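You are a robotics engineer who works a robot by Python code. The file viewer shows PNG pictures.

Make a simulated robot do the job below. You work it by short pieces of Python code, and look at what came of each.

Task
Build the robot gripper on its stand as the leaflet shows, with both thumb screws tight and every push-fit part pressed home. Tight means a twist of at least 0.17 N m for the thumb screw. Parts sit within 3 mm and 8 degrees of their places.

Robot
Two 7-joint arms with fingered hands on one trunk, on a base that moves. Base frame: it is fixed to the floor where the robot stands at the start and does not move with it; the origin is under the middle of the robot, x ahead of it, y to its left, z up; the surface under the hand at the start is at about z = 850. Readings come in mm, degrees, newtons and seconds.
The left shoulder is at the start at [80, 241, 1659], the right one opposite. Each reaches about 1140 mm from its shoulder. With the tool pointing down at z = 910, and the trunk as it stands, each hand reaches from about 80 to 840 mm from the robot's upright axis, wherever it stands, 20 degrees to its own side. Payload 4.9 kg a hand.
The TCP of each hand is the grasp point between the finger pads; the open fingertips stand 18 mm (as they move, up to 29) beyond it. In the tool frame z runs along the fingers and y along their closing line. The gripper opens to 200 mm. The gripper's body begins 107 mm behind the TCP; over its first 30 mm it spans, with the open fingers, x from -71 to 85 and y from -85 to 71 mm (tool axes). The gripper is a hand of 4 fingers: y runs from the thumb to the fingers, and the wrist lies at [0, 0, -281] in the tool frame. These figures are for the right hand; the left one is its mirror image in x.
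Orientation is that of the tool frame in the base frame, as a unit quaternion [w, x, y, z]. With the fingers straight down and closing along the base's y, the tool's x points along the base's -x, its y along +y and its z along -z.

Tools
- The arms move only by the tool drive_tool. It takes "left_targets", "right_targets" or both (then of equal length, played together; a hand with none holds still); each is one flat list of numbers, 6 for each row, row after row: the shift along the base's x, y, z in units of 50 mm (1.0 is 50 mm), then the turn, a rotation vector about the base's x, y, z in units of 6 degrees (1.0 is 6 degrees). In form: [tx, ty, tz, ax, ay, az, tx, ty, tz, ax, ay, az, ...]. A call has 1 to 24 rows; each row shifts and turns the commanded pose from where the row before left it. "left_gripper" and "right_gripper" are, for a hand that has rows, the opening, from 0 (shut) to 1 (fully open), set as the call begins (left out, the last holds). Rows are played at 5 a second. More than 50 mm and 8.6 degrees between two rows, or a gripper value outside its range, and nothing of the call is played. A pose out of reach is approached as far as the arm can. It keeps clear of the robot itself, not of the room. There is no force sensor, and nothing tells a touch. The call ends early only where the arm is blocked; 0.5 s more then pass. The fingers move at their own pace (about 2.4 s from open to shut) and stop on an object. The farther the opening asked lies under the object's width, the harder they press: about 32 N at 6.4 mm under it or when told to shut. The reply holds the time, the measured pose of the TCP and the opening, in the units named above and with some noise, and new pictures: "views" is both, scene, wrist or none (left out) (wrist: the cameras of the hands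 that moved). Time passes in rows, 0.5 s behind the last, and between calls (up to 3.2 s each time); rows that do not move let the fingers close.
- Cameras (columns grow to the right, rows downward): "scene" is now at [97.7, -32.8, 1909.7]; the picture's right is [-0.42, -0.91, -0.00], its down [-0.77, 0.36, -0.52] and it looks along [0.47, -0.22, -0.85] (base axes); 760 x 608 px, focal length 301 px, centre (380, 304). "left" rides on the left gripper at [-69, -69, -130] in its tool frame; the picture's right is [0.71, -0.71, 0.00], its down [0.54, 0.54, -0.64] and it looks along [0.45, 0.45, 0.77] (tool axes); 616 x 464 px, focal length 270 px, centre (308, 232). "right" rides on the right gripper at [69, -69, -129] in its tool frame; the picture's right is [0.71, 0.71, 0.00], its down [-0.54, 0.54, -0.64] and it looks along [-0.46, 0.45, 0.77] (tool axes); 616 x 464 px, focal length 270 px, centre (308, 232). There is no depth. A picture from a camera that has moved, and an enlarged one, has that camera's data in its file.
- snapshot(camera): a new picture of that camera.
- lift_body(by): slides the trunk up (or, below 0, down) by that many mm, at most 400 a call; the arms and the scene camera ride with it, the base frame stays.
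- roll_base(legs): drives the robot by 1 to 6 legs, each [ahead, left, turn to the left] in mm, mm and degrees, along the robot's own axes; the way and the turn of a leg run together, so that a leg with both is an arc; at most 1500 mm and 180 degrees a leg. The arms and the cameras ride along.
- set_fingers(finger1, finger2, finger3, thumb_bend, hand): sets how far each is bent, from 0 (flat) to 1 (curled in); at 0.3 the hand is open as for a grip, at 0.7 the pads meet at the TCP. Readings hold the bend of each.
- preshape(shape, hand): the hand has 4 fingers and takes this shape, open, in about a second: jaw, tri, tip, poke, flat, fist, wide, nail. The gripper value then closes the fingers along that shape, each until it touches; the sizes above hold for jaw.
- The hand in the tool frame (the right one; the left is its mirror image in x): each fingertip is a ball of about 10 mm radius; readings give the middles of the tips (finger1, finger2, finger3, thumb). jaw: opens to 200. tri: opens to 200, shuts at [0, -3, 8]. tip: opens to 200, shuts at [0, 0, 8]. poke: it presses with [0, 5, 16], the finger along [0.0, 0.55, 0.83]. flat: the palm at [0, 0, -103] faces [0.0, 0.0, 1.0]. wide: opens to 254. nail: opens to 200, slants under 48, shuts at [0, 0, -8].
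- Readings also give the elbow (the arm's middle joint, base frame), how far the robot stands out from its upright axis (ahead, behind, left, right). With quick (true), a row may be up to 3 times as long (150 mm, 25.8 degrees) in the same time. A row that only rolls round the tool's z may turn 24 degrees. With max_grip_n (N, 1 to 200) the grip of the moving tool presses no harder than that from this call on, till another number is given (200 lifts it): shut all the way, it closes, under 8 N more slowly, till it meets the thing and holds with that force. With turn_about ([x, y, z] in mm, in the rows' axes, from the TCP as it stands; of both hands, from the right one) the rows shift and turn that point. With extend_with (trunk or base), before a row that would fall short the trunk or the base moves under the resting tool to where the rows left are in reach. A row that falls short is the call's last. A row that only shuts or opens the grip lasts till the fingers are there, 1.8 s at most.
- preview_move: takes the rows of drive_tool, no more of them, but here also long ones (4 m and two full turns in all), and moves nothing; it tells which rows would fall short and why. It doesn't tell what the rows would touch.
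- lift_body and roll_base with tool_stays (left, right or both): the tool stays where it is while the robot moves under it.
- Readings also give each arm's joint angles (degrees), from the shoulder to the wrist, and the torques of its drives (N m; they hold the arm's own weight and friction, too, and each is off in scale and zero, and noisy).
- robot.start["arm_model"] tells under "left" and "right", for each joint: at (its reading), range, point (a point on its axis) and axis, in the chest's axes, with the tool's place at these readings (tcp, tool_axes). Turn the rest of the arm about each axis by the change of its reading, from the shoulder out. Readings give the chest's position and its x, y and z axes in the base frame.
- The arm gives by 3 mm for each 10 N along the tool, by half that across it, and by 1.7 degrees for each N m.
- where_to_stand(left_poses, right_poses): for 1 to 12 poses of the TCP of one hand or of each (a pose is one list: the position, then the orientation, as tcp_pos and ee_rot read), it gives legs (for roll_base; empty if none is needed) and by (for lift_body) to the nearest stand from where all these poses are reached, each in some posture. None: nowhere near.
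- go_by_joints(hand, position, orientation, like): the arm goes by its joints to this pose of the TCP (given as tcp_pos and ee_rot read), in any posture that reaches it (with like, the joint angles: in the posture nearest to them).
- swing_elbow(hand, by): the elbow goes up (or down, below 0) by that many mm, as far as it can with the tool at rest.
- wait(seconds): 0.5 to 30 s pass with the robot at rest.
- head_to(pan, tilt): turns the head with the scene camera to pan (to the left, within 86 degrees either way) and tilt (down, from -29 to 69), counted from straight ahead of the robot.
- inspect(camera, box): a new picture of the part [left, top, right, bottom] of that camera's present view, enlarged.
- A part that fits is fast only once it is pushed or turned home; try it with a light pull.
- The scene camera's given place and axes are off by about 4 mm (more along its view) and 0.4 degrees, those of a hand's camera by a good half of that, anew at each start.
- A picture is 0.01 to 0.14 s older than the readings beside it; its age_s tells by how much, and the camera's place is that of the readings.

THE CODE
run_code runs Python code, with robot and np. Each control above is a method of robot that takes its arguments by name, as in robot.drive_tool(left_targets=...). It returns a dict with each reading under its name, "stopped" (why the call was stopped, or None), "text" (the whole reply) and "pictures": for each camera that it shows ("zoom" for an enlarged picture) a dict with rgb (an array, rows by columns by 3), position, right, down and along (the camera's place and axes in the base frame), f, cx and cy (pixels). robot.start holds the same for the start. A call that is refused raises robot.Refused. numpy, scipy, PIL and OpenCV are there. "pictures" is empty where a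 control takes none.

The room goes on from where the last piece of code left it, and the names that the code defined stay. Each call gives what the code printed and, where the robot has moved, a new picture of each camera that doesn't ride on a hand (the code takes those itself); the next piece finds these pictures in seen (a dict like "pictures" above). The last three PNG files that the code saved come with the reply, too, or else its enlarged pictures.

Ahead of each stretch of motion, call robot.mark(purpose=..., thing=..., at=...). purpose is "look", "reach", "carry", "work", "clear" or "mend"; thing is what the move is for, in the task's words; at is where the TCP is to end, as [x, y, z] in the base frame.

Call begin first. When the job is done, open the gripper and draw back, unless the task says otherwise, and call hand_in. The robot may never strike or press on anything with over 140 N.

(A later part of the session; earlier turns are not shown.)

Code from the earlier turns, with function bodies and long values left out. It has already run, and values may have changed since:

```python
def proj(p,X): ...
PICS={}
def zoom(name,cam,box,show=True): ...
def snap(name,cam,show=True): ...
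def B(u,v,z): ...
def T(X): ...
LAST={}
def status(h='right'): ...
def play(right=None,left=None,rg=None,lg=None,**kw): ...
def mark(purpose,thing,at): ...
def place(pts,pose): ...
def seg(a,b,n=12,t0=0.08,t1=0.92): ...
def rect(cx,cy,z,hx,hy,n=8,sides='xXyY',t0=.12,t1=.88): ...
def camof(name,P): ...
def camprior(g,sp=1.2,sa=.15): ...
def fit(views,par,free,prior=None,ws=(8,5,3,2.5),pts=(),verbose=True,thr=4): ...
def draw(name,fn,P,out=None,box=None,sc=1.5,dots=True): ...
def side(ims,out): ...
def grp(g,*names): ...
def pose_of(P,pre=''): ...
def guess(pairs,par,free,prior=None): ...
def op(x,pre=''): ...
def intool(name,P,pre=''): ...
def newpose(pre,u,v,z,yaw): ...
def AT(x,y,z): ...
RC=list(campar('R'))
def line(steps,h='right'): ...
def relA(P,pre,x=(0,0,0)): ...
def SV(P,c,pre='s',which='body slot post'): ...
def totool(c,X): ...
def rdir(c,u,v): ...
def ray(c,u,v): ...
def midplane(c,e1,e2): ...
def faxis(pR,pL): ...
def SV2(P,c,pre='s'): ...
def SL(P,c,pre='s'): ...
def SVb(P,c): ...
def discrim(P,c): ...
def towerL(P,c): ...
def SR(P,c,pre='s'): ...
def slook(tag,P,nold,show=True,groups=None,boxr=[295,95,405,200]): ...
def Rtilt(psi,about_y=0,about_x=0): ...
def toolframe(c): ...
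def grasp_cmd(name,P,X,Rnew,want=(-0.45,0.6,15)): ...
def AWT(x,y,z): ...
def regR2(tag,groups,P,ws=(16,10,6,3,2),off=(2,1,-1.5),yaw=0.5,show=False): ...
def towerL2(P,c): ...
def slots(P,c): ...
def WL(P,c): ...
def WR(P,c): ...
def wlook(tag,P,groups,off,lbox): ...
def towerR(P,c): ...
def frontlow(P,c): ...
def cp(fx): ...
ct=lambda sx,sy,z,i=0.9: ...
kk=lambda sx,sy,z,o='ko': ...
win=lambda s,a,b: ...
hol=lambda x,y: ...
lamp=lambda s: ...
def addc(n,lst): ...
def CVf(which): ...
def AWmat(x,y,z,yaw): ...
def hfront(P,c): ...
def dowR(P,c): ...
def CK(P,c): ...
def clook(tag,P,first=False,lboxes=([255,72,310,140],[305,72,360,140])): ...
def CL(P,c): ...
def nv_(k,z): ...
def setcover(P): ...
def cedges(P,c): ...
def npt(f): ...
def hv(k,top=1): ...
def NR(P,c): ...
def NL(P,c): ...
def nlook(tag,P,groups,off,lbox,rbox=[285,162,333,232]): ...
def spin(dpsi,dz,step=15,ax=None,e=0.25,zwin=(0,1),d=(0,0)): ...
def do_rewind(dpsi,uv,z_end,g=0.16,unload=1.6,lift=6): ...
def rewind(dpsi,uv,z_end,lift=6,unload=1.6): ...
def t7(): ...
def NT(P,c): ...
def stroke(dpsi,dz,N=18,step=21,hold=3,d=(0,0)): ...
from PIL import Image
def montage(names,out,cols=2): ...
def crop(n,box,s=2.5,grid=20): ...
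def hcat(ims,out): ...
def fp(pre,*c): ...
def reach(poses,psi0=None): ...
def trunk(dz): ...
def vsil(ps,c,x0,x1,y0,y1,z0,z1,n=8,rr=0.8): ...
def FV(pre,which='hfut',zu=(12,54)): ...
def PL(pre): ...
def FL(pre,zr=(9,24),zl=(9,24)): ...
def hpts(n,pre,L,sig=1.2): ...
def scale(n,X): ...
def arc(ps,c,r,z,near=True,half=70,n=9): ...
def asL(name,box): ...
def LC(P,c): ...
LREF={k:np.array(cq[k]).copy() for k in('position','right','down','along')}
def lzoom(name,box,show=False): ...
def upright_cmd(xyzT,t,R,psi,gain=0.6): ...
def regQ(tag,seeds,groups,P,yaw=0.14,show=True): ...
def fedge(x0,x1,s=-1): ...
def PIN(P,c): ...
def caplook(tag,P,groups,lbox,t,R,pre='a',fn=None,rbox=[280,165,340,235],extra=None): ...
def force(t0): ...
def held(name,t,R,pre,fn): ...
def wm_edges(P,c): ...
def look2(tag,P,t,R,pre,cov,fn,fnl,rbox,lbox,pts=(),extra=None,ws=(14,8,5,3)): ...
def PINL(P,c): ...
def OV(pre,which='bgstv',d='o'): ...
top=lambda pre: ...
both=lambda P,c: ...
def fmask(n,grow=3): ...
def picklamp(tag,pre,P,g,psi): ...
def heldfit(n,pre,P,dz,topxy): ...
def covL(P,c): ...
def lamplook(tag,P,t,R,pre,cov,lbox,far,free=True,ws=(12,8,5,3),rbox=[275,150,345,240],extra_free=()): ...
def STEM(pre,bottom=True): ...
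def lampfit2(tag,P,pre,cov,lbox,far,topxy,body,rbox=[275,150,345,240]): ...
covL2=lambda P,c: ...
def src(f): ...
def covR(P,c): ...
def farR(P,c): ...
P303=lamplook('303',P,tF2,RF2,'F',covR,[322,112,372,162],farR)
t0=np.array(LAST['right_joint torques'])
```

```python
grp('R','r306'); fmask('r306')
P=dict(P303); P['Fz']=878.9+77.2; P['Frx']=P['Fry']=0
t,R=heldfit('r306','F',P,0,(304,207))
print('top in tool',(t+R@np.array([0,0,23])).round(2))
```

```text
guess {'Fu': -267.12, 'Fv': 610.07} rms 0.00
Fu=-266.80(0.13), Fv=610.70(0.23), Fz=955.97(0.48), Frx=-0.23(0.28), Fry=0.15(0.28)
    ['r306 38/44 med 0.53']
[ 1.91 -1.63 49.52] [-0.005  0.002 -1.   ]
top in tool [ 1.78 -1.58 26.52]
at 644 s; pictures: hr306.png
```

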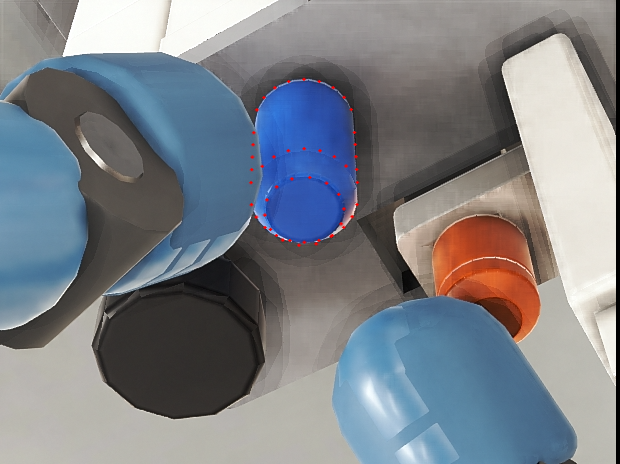

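```python
r=play(right=line([(-0.7,-0.5,-0.5),(-0.6,-0.4,-0.5),(0,0,-0.3),(0,0,-0.2)]),rg=0.0,max_grip_n=20); status()
t0=np.array(LAST['right_joint torques'])
r=play(right=line([(0,0,-2.5),(0.2,0,-2.5),(0.5,-0.1,-2.5),(0.5,-0.1,-2.0)])); status(); print(force(t0))
lzoom('l307',[322,112,372,162],show=True); zoom('r307','right',[275,150,345,240])
```

```text
right t=645.6 T [-268.   607.2 1006.8] psi 104.57 tilt [ 0.06 -0.15] | cmd [-267.6  608.2 1008.5] psi 105.00 err [-0.4 -1.  -1.7] gap 0.0 stop None
   tips [[143.0, -0.1, -10.6], [0.3, 7.0, 8.0], [-138.4, 0.5, -7.2], [0.2, -6.9, 8.4]] q [-50.3, 27.2, 46.0, 80.4, -19.5, -99.5, 16.7] tau [-0.03, 23.35, -4.54, 11.18, -0.15, -0.22, -0.02]
right t=646.9 T [-267.7  609.7  999.9] psi 104.66 tilt [0. 0.] | cmd [-266.4  608.   999. ] psi 105.00 err [-1.3  1.7  0.9] gap 0.0 stop None
   tips [[130.6, 0.5, -0.3], [0.3, 7.0, 8.0], [-132.6, 0.5, -2.8], [0.3, -8.5, 7.2]] q [-50.1, 27.0, 45.9, 79.6, -19.3, -98.5, 16.8] tau [0.26, 19.36, -3.09, 8.42, -0.15, 0.03, -0.01]
(np.float64(6.8999999999999995), np.float64(3.990000000000002))
    left shift [1.41 0.34 0.99]
at 647 s; pictures: scene, l307.png, r307.png
```

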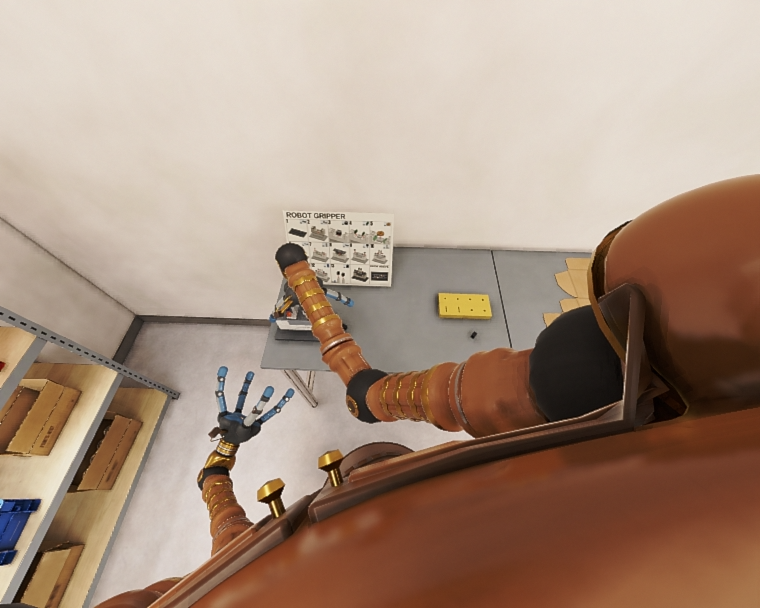

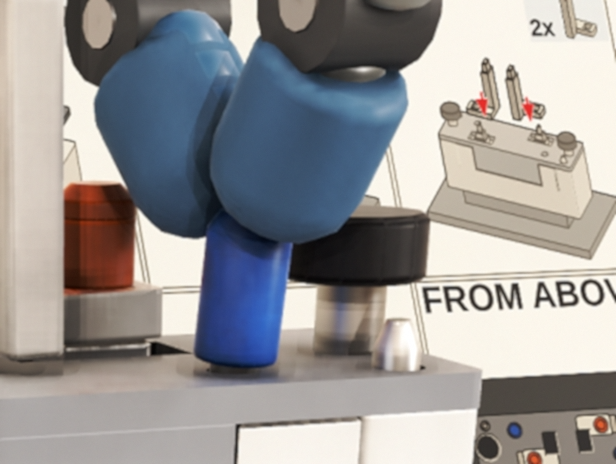

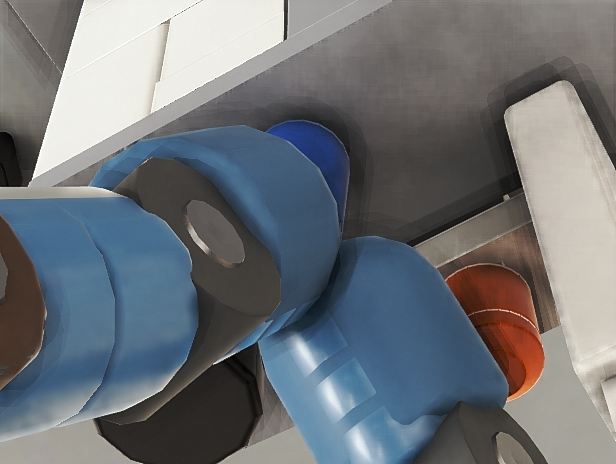

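```python
r=play(right=line([(0,0,2.5),(0.6,0,1.8),(0.9,0,0.3)])); status(); print(force(t0))
lzoom('l308',[322,112,372,162],show=True); zoom('r308','right',[275,150,345,240])
```

```text
right t=648.0 T [-266.2  607.2 1000.5] psi 104.50 tilt [ 0.06 -0.15] | cmd [-264.9  608.  1003.6] psi 105.00 err [-1.3 -0.8 -3.1] gap 0.0 stop None
   tips [[134.6, -0.9, -4.5], [0.3, 7.0, 8.0], [-136.5, -0.4, -5.2], [0.3, -8.5, 7.2]] q [-50.2, 26.8, 45.9, 80.2, -19.2, -99.0, 16.8] tau [0.41, 23.39, -4.7, 10.88, -0.22, -0.16, -0.01]
(np.float64(0.7499999999999973), np.float64(-0.03999999999999915))
    left shift [1.53 0.07 1.  ]
at 648 s; pictures: scene, l308.png, r308.png
```

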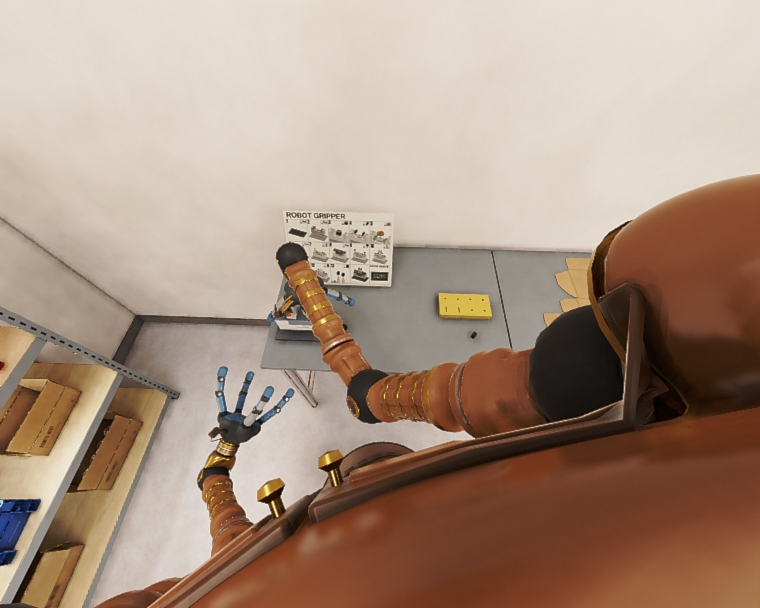

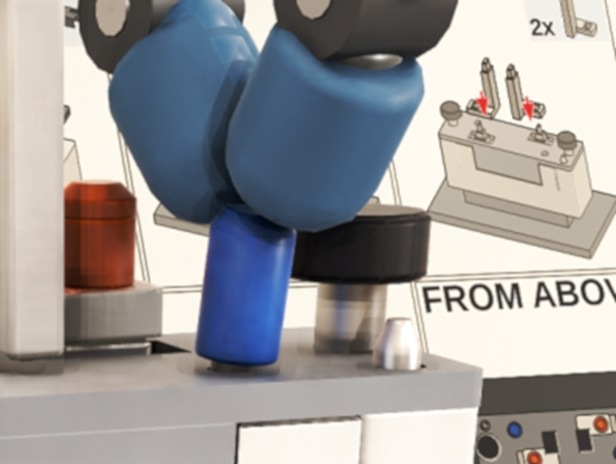

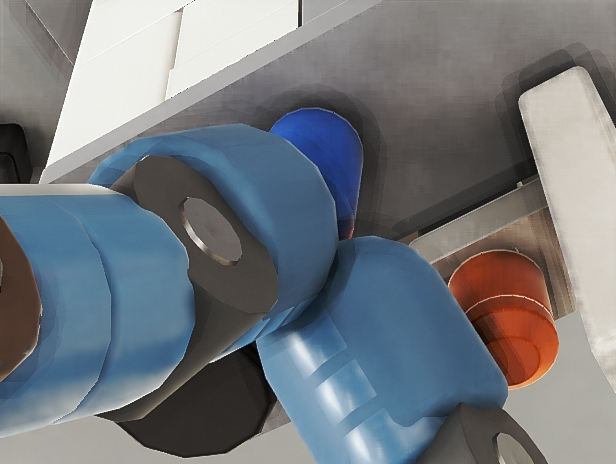

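```python
grp('R','r308'); fmask('r308'); fmask('l308')
b=snap('r308f','right',show=False); grp('R','r308f')
P=dict(P303); P['Fz']=878.9+75.8
t=AT(50,-13.54,75.8); P['Fu'],P['Fv']=t[0],t[1]
def covR2(P,c):
    ps=pose_of(P,'c'); t=P['ct']
    return [place(seg((30,-P['cw'],t-.15),(55,-P['cw'],t-.15),12),ps),place(seg((66,-P['cw'],t-.15),(80,-P['cw'],t-.15),8),ps)]
P=guess([('l308',255,207,top('F')),('l308',238,358,op((0,0,0),'F'))],P,['Frx','Fry','Fz'],prior={'Frx':(0,3),'Fz':(P['Fz'],.3)})
P=guess([('r308',313,148,op((0,0,0),'F'))],P,['R_x','R_y'])
side([draw('r308',lambda P,c:covR2(P,c)+OV('F','bStv','q')(P,c),P,sc=1),draw('l308',OV('F','bStv','q'),P,sc=1)],'t1')
pr=camprior('R',3,.1); pr.update({'Fu':(t[0]+.2,.2),'Fv':(t[1],.2)})
P=fit([('r308',OV('F','bv','q')),('l308',OV('F','bv','q'))],P,list(RC)+['Fu','Fv','Fz','Frx','Fry'],prior=pr,ws=(8,5,3))
side([draw('r308',lambda P,c:covR2(P,c)+OV('F','bStv','q')(P,c),P,sc=1),draw('l308',OV('F','bStv','q'),P,sc=1)],'t2')
print(relA(P,'F'),relA(P,'F',(0,0,23))); t_,R_=intool('r308',P,'F'); print('top in tool',t_+R_@[0,0,23]); P308=P
```

```text
guess {'Frx': -0.99, 'Fry': 6.63, 'Fz': 955.44} rms 2.41
guess {'R_x': 2.36, 'R_y': -4.04} rms 0.00
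R_x=0.50(0.69), R_y=-2.28(0.85), R_z=1.11(1.91), R_a=-0.01(0.10), R_b=-0.00(0.10), R_c=-0.00(0.10), Fu=-266.86(0.13), Fv=611.74(0.18), Fz=955.50(0.17), Frx=1.53(1.54), Fry=5.89(0.96)
    ['r308 14/19 med 0.22', 'l308 19/19 med 0.69']
[ 50.22 -13.54  76.6 ] [ 52.59 -14.12  99.47]
top in tool [-1.59605833  0.55482316 24.96191567]
at 648 s; pictures: t1.png, t2.png
```

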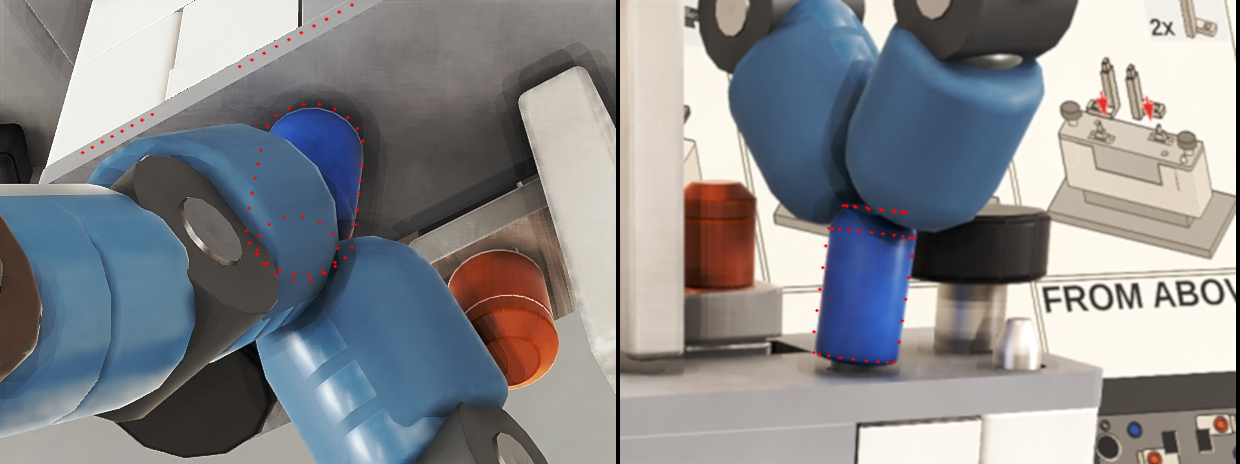

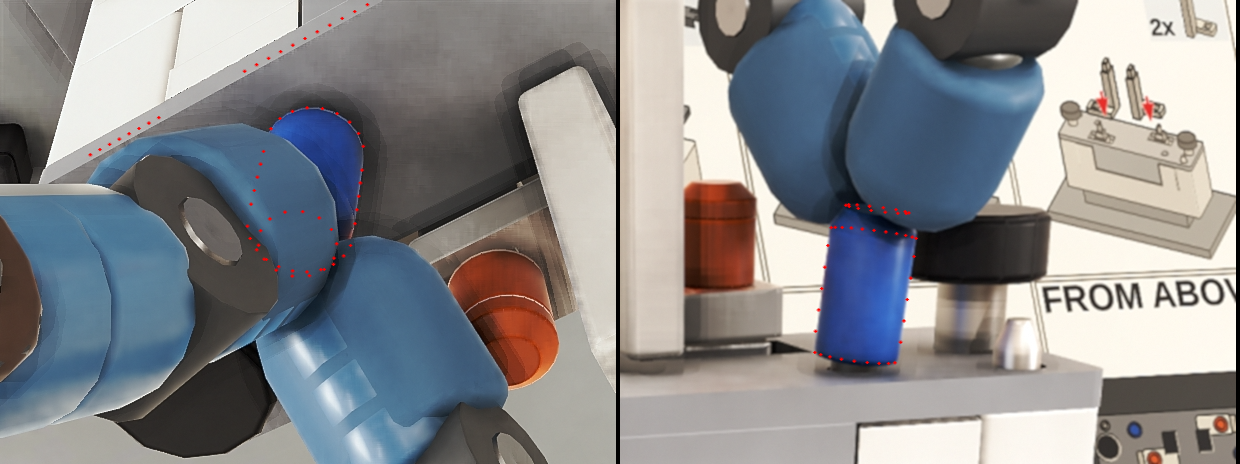

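```python
r=play(right=line([(1.0,0.1,0.2),(0.7,0.1,-0.8),(0,0,-2.0),(-0.3,0,-1.6),(-0.3,0,-1.0)])); status(); print(force(t0))
lzoom('l309',[322,112,372,162],show=True); zoom('r309','right',[275,150,345,240])
```

```text
right t=649.5 T [-264.4  608.1  999.6] psi 104.50 tilt [ 0.1  -0.05] | cmd [-263.8  608.2  998.4] psi 105.00 err [-0.6 -0.1  1.2] gap 0.0 stop None
   tips [[120.2, -0.1, 4.5], [0.3, 7.0, 8.0], [-119.4, -0.2, 3.8], [0.3, -6.8, 7.2]] q [-50.1, 26.7, 45.9, 80.0, -19.1, -98.7, 16.8] tau [-0.32, 20.87, -3.9, 8.37, 0.06, -0.03, -0.02]
(np.float64(7.025000000000001), np.float64(2.4800000000000004))
    left shift [1.12 0.43 1.  ]
at 649 s; pictures: scene, l309.png, r309.png
```

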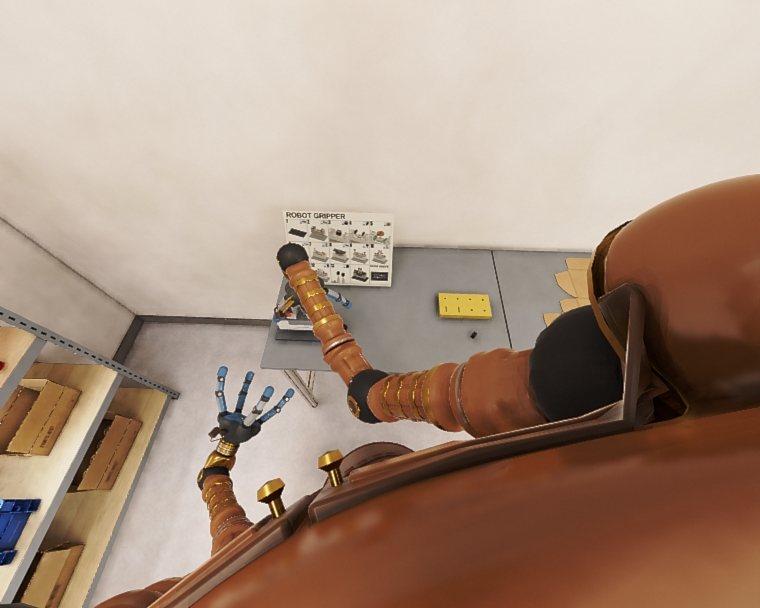

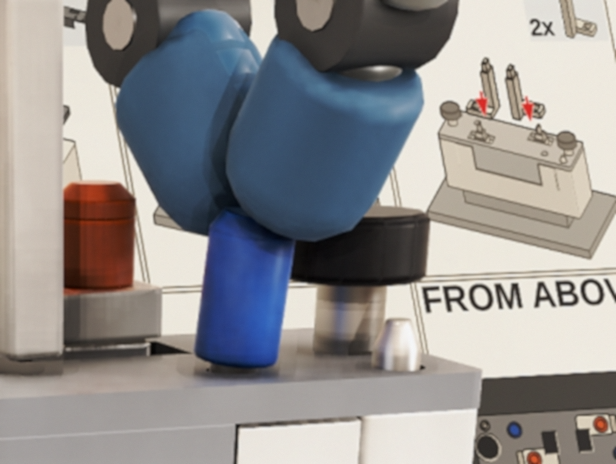

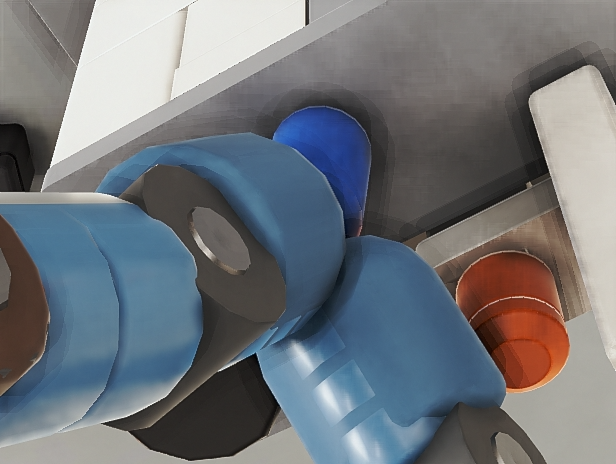

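```python
r=play(right=line([(-0.6,0.1,-0.7),(-0.6,0.1,-0.7),(-0.4,0.1,-0.8)])); status(); print(force(t0))
lzoom('l310',[322,112,372,162],show=True); zoom('r310','right',[275,150,345,240])
```

```text
right t=650.3 T [-266.2  608.1  997.8] psi 104.66 tilt [ 0.1  -0.05] | cmd [-265.4  608.5  996.2] psi 105.00 err [-0.8 -0.4  1.6] gap 0.0 stop None
   tips [[116.0, 0.2, 5.2], [0.3, 7.0, 8.0], [-116.5, -0.1, 5.5], [0.3, -6.8, 7.2]] q [-49.9, 26.9, 45.8, 79.5, -19.2, -98.4, 16.8] tau [0.09, 20.08, -3.71, 7.61, 0.06, 0.22, 0.0]
(np.float64(8.924999999999997), np.float64(3.270000000000003))
    left shift [1.59 0.17 1.  ]
at 650 s; pictures: scene, l310.png, r310.png
```

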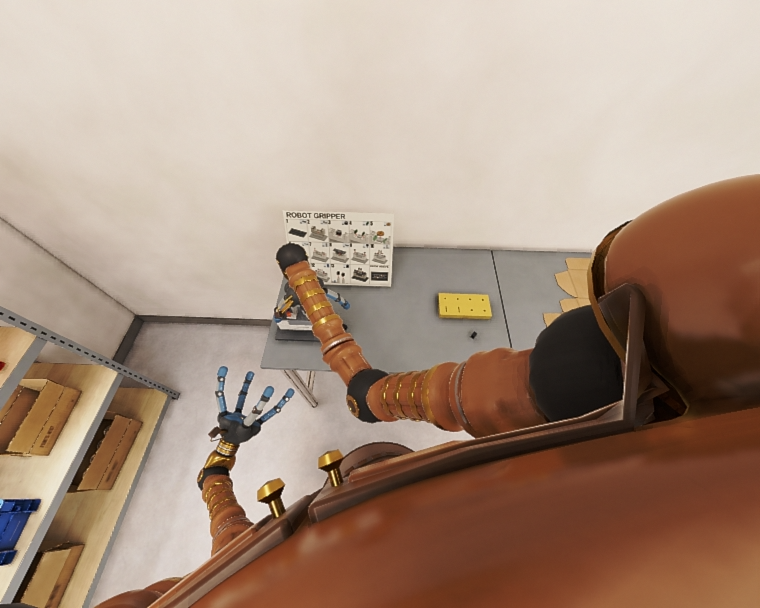

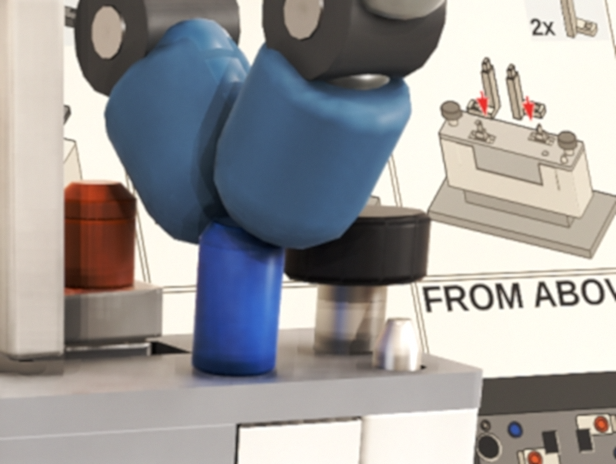

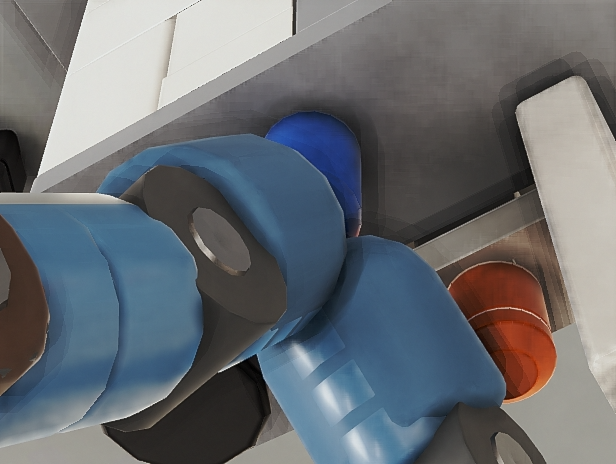

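```python
r=play(right=line([(0.2,0,-1.5),(0.3,0,-1.5),(0.3,0,-1.2)])); status(); print(force(t0))
lzoom('l311',[322,112,372,162],show=True); zoom('r311','right',[275,150,345,240])
```

```text
right t=651.4 T [-266.9  609.9  997.3] psi 104.66 tilt [0.15 0.06] | cmd [-264.6  608.5  992. ] psi 105.00 err [-2.3  1.4  5.3] gap 0.0 stop None
   tips [[129.6, 0.1, -0.7], [0.1, 8.4, 8.7], [-129.5, 0.3, -1.3], [0.3, -6.8, 7.2]] q [-49.7, 26.9, 45.8, 79.2, -19.1, -98.2, 16.7] tau [-0.81, 17.01, -2.95, 4.63, 0.38, 0.21, 0.0]
(np.float64(16.375), np.float64(6.34))
    left shift [0.28 1.03 1.  ]
at 651 s; pictures: scene, l311.png, r311.png
```

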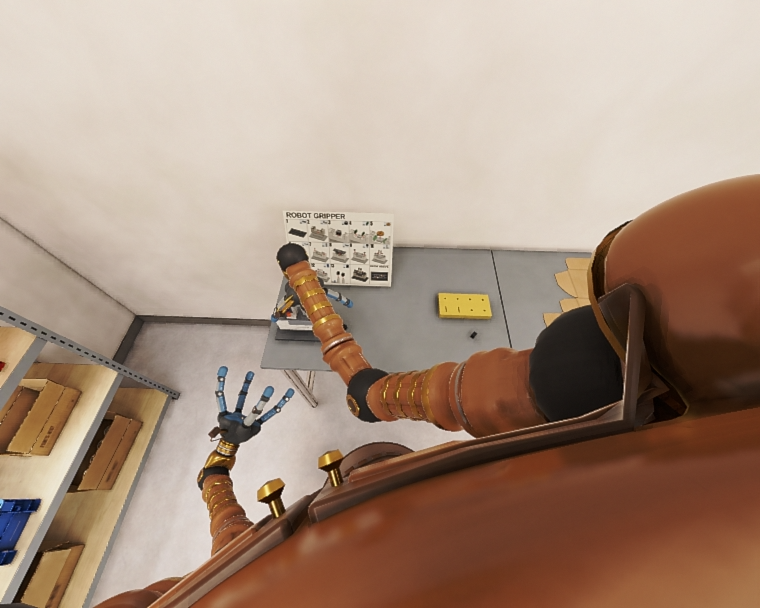

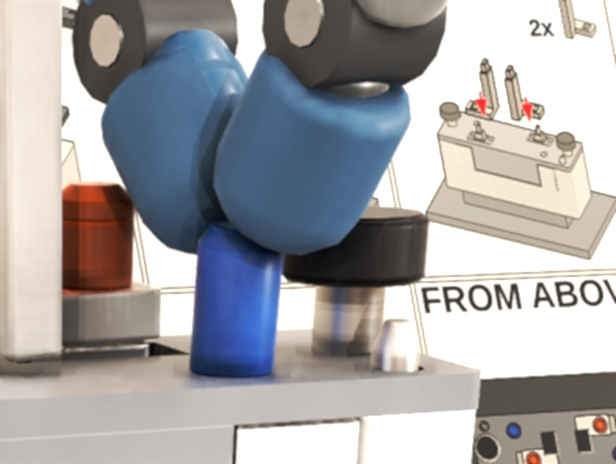

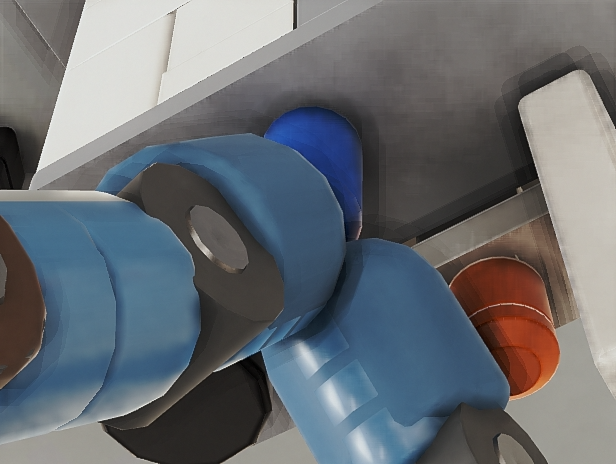

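```python
lzoom('l312',[345,120,440,210],show=True); b=snap('l312f','left',show=False)
X=B(-175,622,857); q=proj(LREF if 'f' in LREF else b,X[None]); print(q, proj(b,X[None]))
snap('r312f','right')
lzoom('l312b',[262,100,362,175],show=True)
```

```text
left shift [0.28 1.03 1.  ]
[[379.41363357 204.0089694 ]] [[379.41363357 204.0089694 ]]
    left shift [0.28 1.03 1.  ]
at 651 s; pictures: l312.png, r312f.png, l312b.png
```

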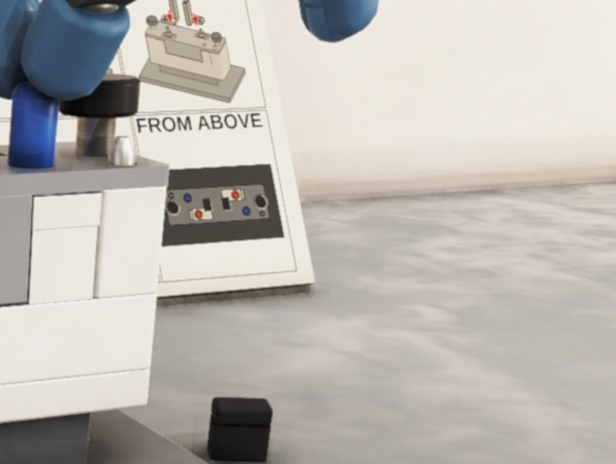

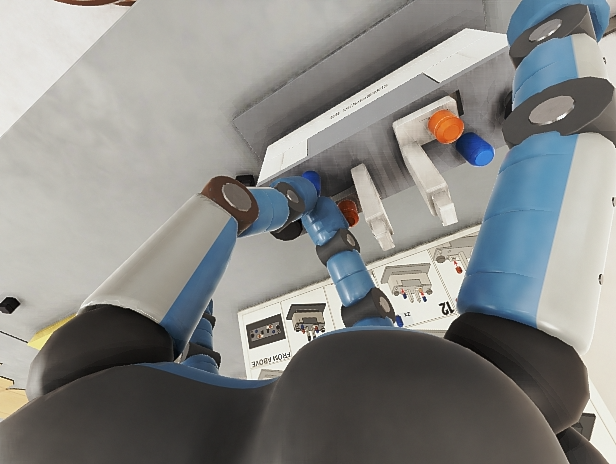

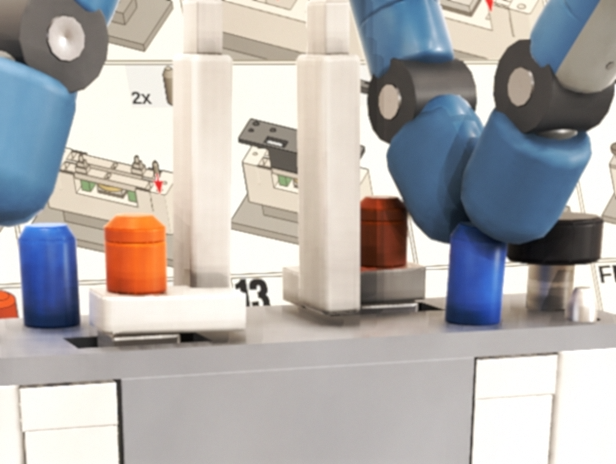

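```python
a=zoom('r312a','right',[236,285,340,375],show=False)
Image.fromarray(np.uint8(a['rgb'])).rotate(165,Image.BICUBIC,expand=True).resize((1100,930),Image.BICUBIC).save('leaf13.png')
lzoom('l312c',[355,183,407,222],show=True)
lzoom('l312d',[362,138,396,164],show=True)
```

```text
left shift [0.28 1.03 1.  ]
    left shift [0.28 1.03 1.  ]
at 651 s; pictures: leaf13.png, l312c.png, l312d.png
```

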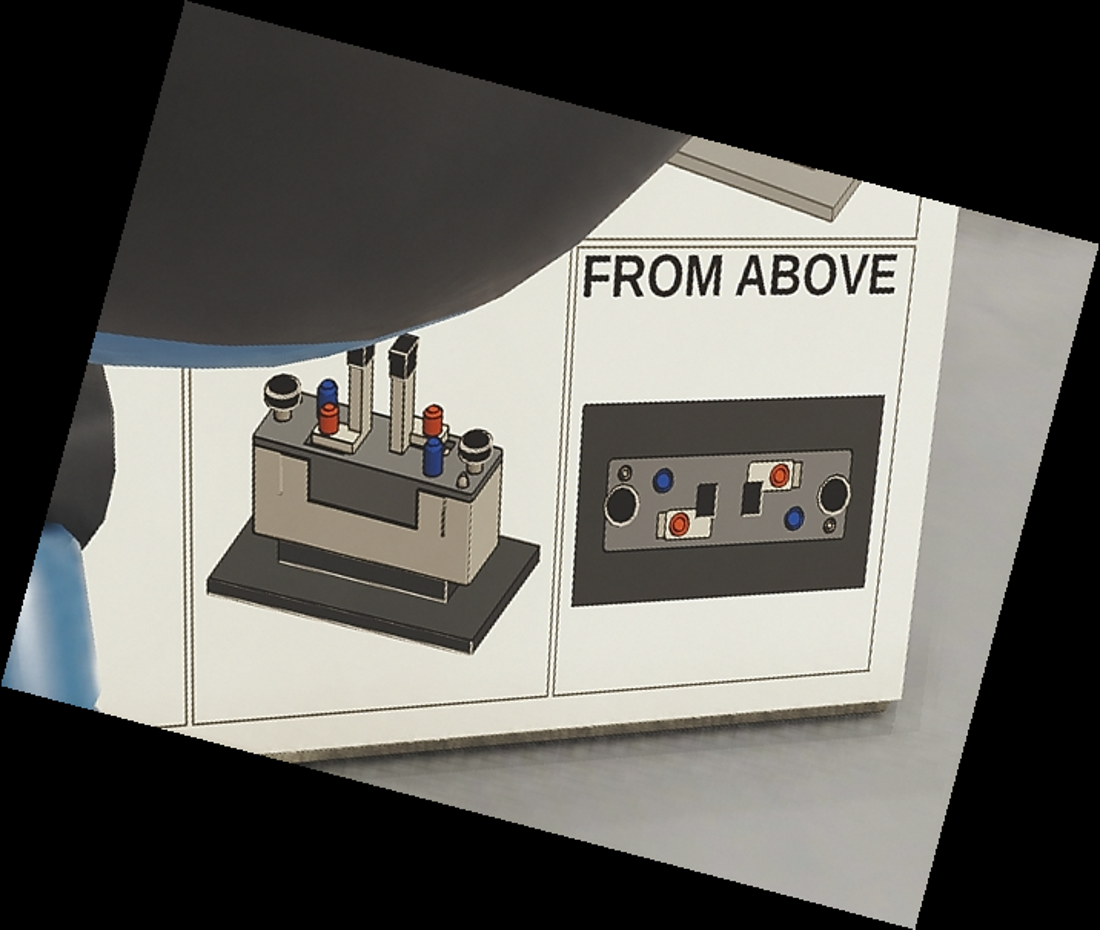

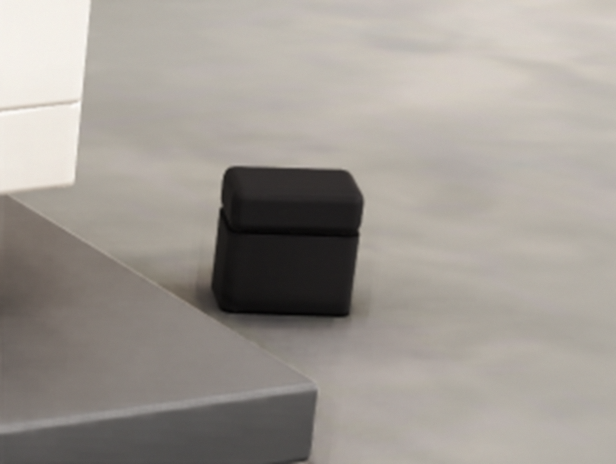

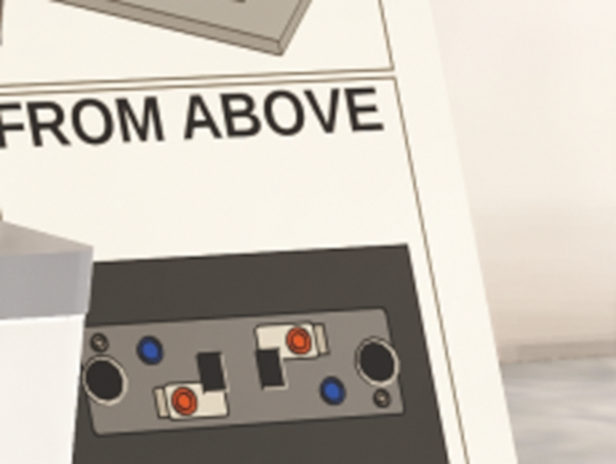

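```python
print([k for k in PICS if k[0]=='s' or 'leaf' in k][:60])
s=snap('s312','scene',show=False)
zoom('s312a','scene',[455,320,495,350]); zoom('s312b','scene',[290,240,395,295])
import glob; print([f for f in sorted(glob.glob('*.png')) if 'lea' in f or 'step' in f or f.startswith('L')][:40])
```

```text
['s0', 's_body', 's_stand', 'leaf2', 's_leaf', 'r_leaf', 's_wall', 's2_right', 's2_tray', 'l3_leafa', 'l3_leafb', 'l3_leafc', 's6_right', 's6_tray', 's13', 's13_tray', 's21', 's51', 's62_tray', 's65', 's80', 's84', 's85', 's85b', 's87', 's95', 's96', 's100', 's116', 's117', 's150', 's220', 's220b', 's223', 's248', 's278']
['l3_leafa.png', 'l3_leafb.png', 'l3_leafc.png', 'leaf.png', 'leaf13.png', 'leaf2.png', 'leaf7.png', 'r_leaf.png']
at 651 s; pictures: s312a.png, s312b.png
```

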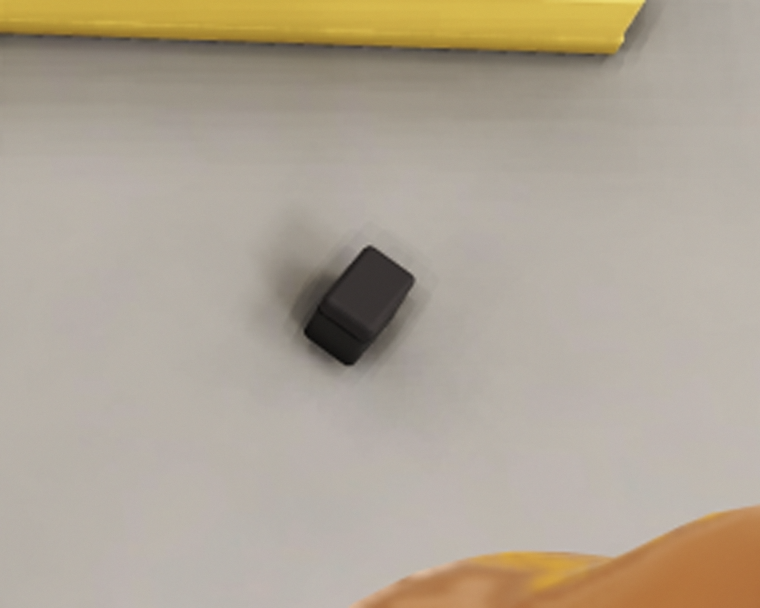

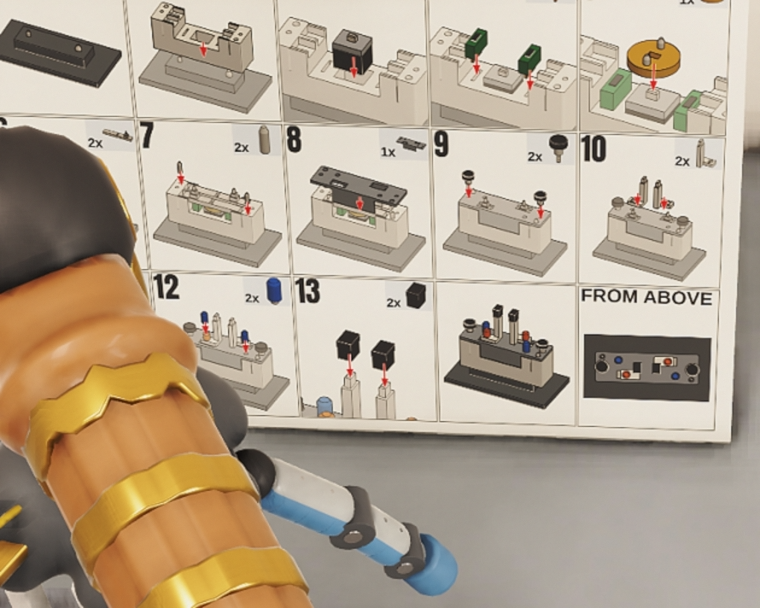

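```python
zoom('s312c','scene',[328,276,372,296])
def enh(n,g=0.5):
    a=PICS[n]['rgb'].astype(float)/255; return np.uint8(np.clip(a*2.2,0,1)**g*255)
Image.fromarray(enh('l312c')).save('e1.png'); Image.fromarray(enh('s312a')).save('e2.png')
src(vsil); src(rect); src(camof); print(T(LREF['position']))
```

```text
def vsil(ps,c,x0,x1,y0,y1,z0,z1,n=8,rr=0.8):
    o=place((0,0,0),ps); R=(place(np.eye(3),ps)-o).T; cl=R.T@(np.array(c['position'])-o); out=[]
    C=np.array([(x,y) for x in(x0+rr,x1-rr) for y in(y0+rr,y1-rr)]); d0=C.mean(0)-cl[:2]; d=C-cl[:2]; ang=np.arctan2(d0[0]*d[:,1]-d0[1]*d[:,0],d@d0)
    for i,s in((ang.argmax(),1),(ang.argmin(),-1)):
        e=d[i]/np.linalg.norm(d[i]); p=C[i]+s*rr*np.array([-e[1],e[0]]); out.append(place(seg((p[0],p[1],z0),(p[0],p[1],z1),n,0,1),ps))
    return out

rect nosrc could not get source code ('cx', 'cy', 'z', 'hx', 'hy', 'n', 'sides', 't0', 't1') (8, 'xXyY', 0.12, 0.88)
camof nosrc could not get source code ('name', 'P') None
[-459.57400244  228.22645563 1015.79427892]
at 651 s; pictures: s312c.png, e1.png, e2.png
```

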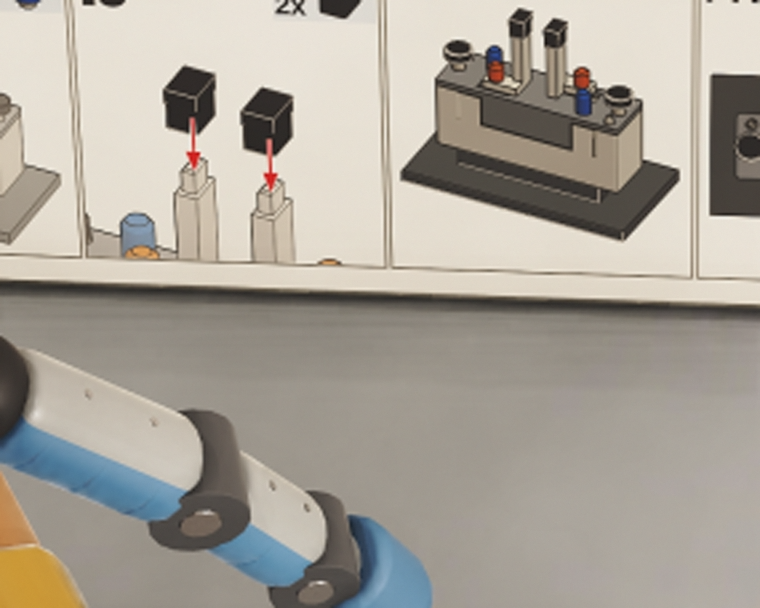

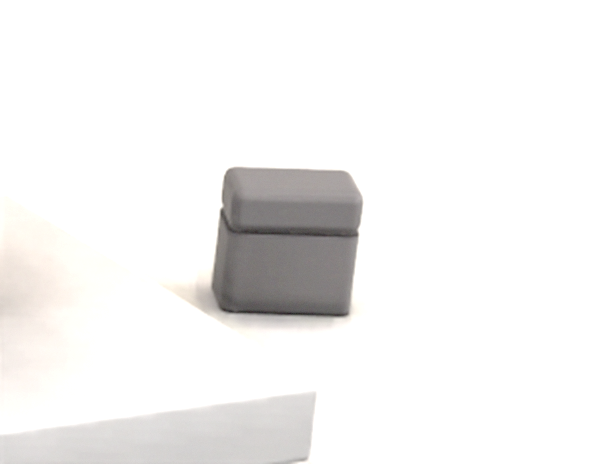

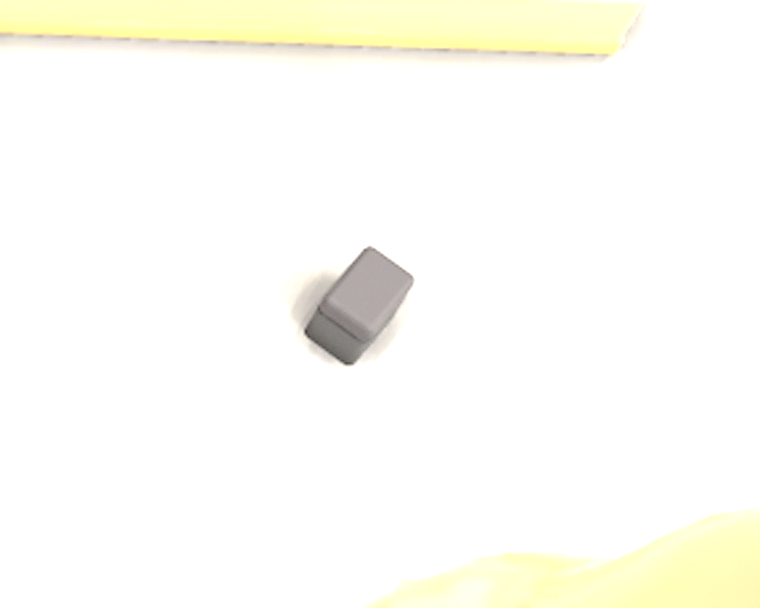

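```python
KM=dict(kx=6.5,ky=10.,kh=19.,kr=1.5,kg=13.)
EDG=[(a,b) for a in range(8) for b in range(8) if a<b and bin(a^b).count('1')==1]
def kcorn(P,d='k',z0=0):
    r=P[d+'r']; return np.array([[(1 if i&1 else -1)*(P[d+'x']-r),(1 if i&2 else -1)*(P[d+'y']-r),(P[d+'h']-r if i&4 else z0+r)] for i in range(8)])
def KS(pre,P0,c0,n=7,skip=(),d='k'):
    C=place(kcorn(P0,d),pose_of(P0,pre)); o=np.array(c0['position']); sel=[]
    for a,b in EDG:
        nn=np.cross(C[b]-C[a],C[a]-o); nn/=np.linalg.norm(nn); s=(C-C[a])@nn
        kind='v' if a^b==4 else ('t' if a&4 else 'b')
        if kind in skip: continue
        if s.max()<1e-6: sel.append((a,b,1))
        elif s.min()>-1e-6: sel.append((a,b,-1))
    def f(P,c):
        C=place(kcorn(P,d),pose_of(P,pre)); o=np.array(c['position']); out=[]
        for a,b,s in sel:
            nn=np.cross(C[b]-C[a],C[a]-o); nn*=s/np.linalg.norm(nn); out.append(seg(C[a]+nn*P[d+'r'],C[b]+nn*P[d+'r'],n,0.05,0.95))
        return out
    return f
P=dict(KM); P.update(newpose('K',-175,622,846.7,64)); P.update(newpose('M',320,603,846.7,-35))
P=guess([('l312c',293,183,op((0,0,19),'K')),('l312c',284,303,op((0,0,0),'K'))],P,['Ku','Kv'])
P=guess([('s312a',368,289,op((0,0,19),'M'))],P,['Mu','Mv'])
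side([draw('l312c',KS('K',P,PICS['l312c']),P,sc=1),draw('s312a',KS('M',P,PICS['s312a']),P,sc=1)],'t1')
P=fit([('l312c',KS('K',P,PICS['l312c'])),('s312a',KS('M',P,PICS['s312a']))],P,['Ku','Kv','Kyaw','Mu','Mv','Myaw','kx','ky','kh','kr'],prior={'kr':(1.5,.4)},ws=(12,8,5,3))
side([draw('l312c',KS('K',P,PICS['l312c']),P,sc=1),draw('s312a',KS('M',P,PICS['s312a']),P,sc=1)],'t2'); P312=P
```

```text
guess {'Ku': -173.35, 'Kv': 623.64} rms 2.06
guess {'Mu': 322.13, 'Mv': 607.77} rms 0.00
Ku=-173.87(0.20), Kv=623.59(0.29), Kyaw=62.38(0.66), Mu=322.50(0.08), Mv=607.66(0.10), Myaw=-40.28(0.45), kx=6.99(0.06), ky=9.87(0.08), kh=19.76(0.20), kr=1.02(0.34)
    ['l312c 42/42 med 0.42', 's312a 42/42 med 0.46']
at 651 s; pictures: t1.png, t2.png
```

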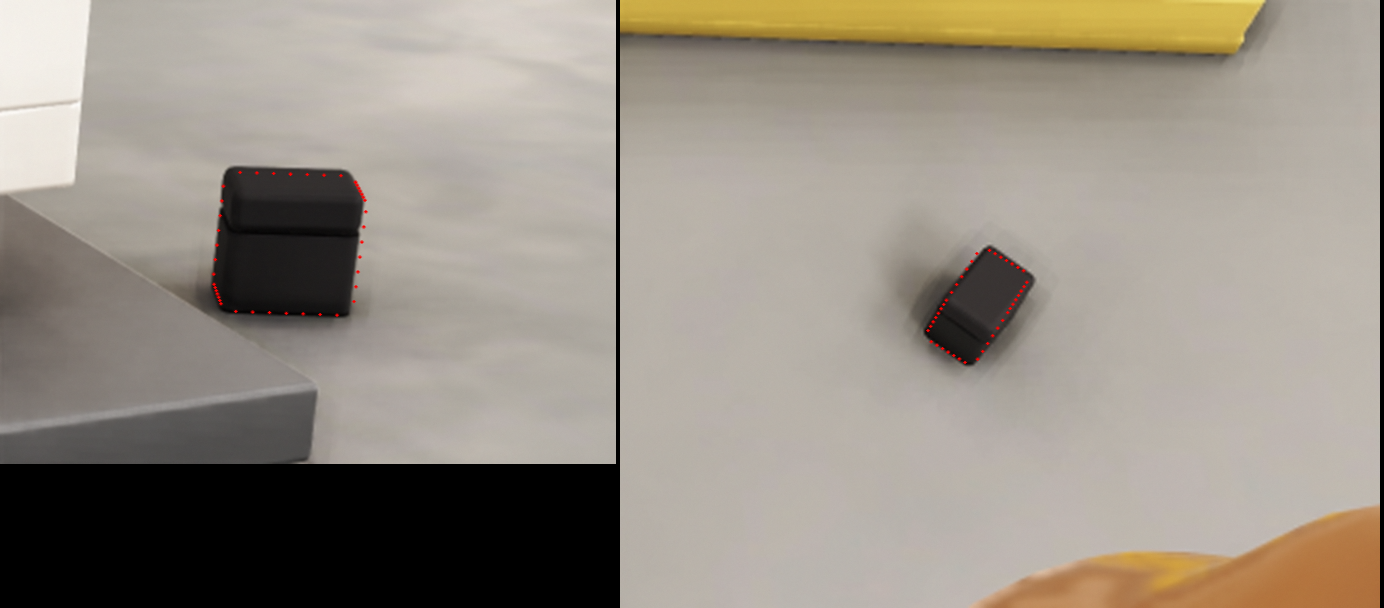

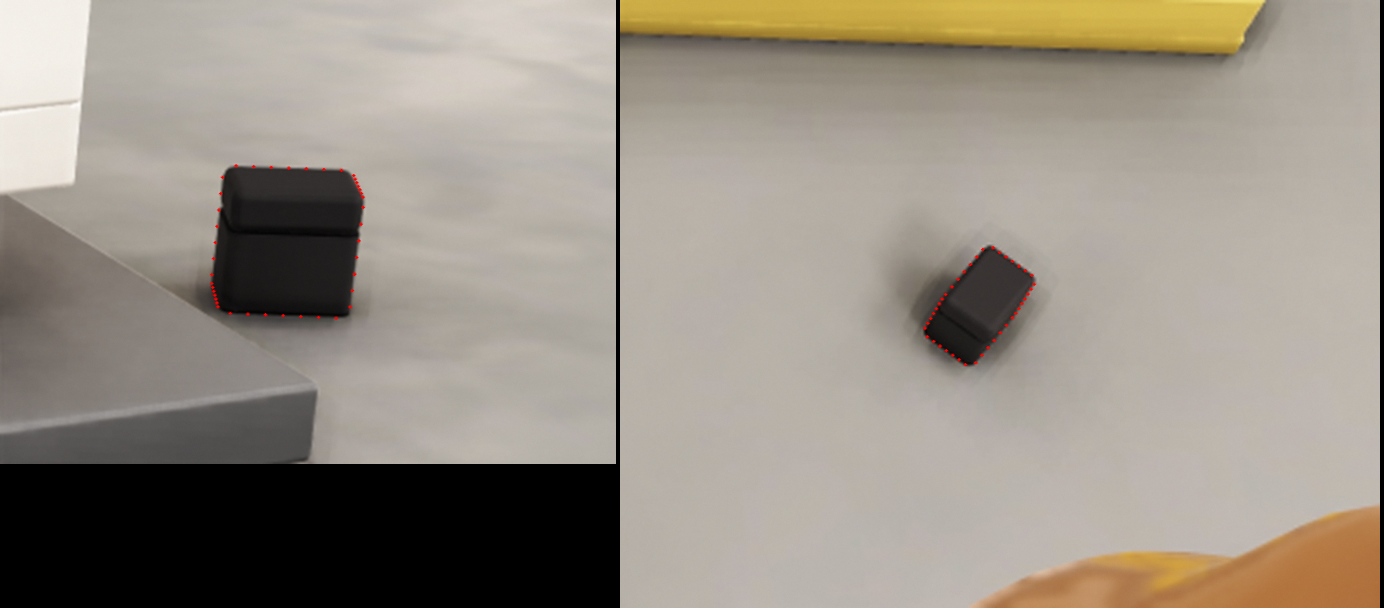

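```python
p=lzoom('l312e',[250,20,430,156]); Image.fromarray(crop('l312e',(0,0,616,464),1.8,40)).save('c1.png')
```

```text
left shift [0.28 1.03 1.  ]
at 651 s; pictures: c1.png
```

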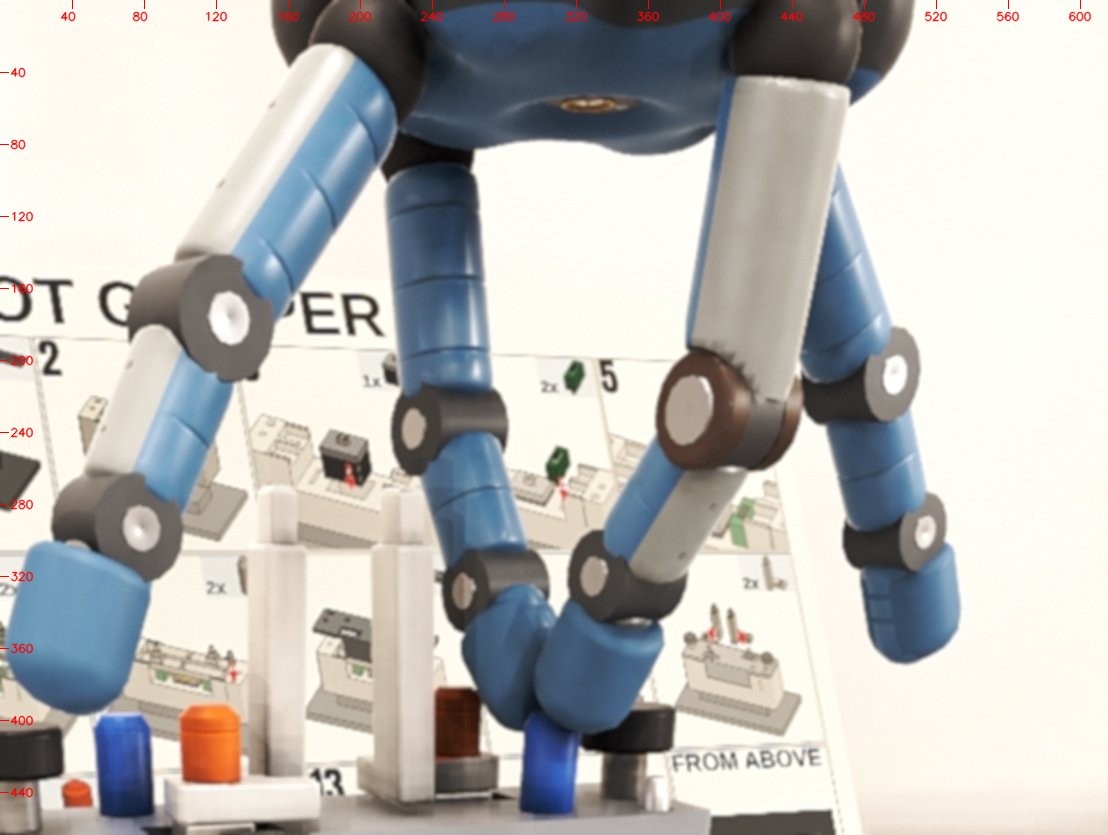

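```python
from scipy.spatial.transform import Rotation as Rot
print([k for k in LAST if 'right' in k])
pT=np.array(LAST['right_tcp_pos']); qq=LAST['right_ee_rot']; RT_=Rot.from_quat([qq[1],qq[2],qq[3],qq[0]]).as_matrix()
def ray(p,u,v): return np.array(p['along'])+np.array(p['right'])*(u-p['cx'])/p['f']+np.array(p['down'])*(v-p['cy'])/p['f']
def inplane(p,u,v,ax):
    o=RT_.T@(np.array(p['position'])-pT); d=RT_.T@ray(p,u,v); s=-o[ax]/d[ax]; return (o+s*d).round(1), round(s/p['f'],3)
p=PICS['l312e']
for nm,u,v,ax in [('f2 base',238,70,0),('f2 pip',250,238,0),('f2 dip',276,327,0),('f2 ball',287,380,0),('th base',441,15,0),('th pip',405,228,0),('th dip',349,322,0),('th ball',325,380,0),('f1 base',200,30,1),('f1 pip',112,175,1),('f1 dip',65,291,1),('f1 ball',42,365,1),('f3 pip',478,212,1),('f3 dip',497,297,1),('f3 ball',503,345,1)]:
    print(nm,*inplane(p,u,v,ax))
```

```text
['right_tcp_pos', 'right_ee_rot', 'right_finger_gap', 'right_shape', 'right_bend', 'right_fingertips', 'right_joint angles', 'right_joint torques', 'right_elbow', "right joints allow a turn about the tool's z of"]
f2 base [   0.    55.1 -105.4] 0.423
f2 pip [  0.   44.3 -42. ] 0.443
f2 dip [ 0.  24.1 -6.3] 0.443
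f2 ball [ 0.  15.1 15.1] 0.446
th base [   0.   -56.7 -103.9] 0.333
th pip [  0.  -48.6 -41.7] 0.368
th dip [  0.  -22.2  -9.4] 0.404
th ball [ 0.  -9.8 13.5] 0.425
f1 base [  58.3    0.  -102.5] 0.347
f1 pip [ 95.4   0.  -56.8] 0.347
f1 dip [116.    0.  -20.4] 0.352
f1 ball [126.8   0.    3.6] 0.357
f3 pip [-96.9   0.  -53.7] 0.457
f3 dip [-117.7    0.   -18.5] 0.484
f3 ball [-127.     0.     3.3] 0.5
at 651 s; pictures: none, as the robot has not moved
```

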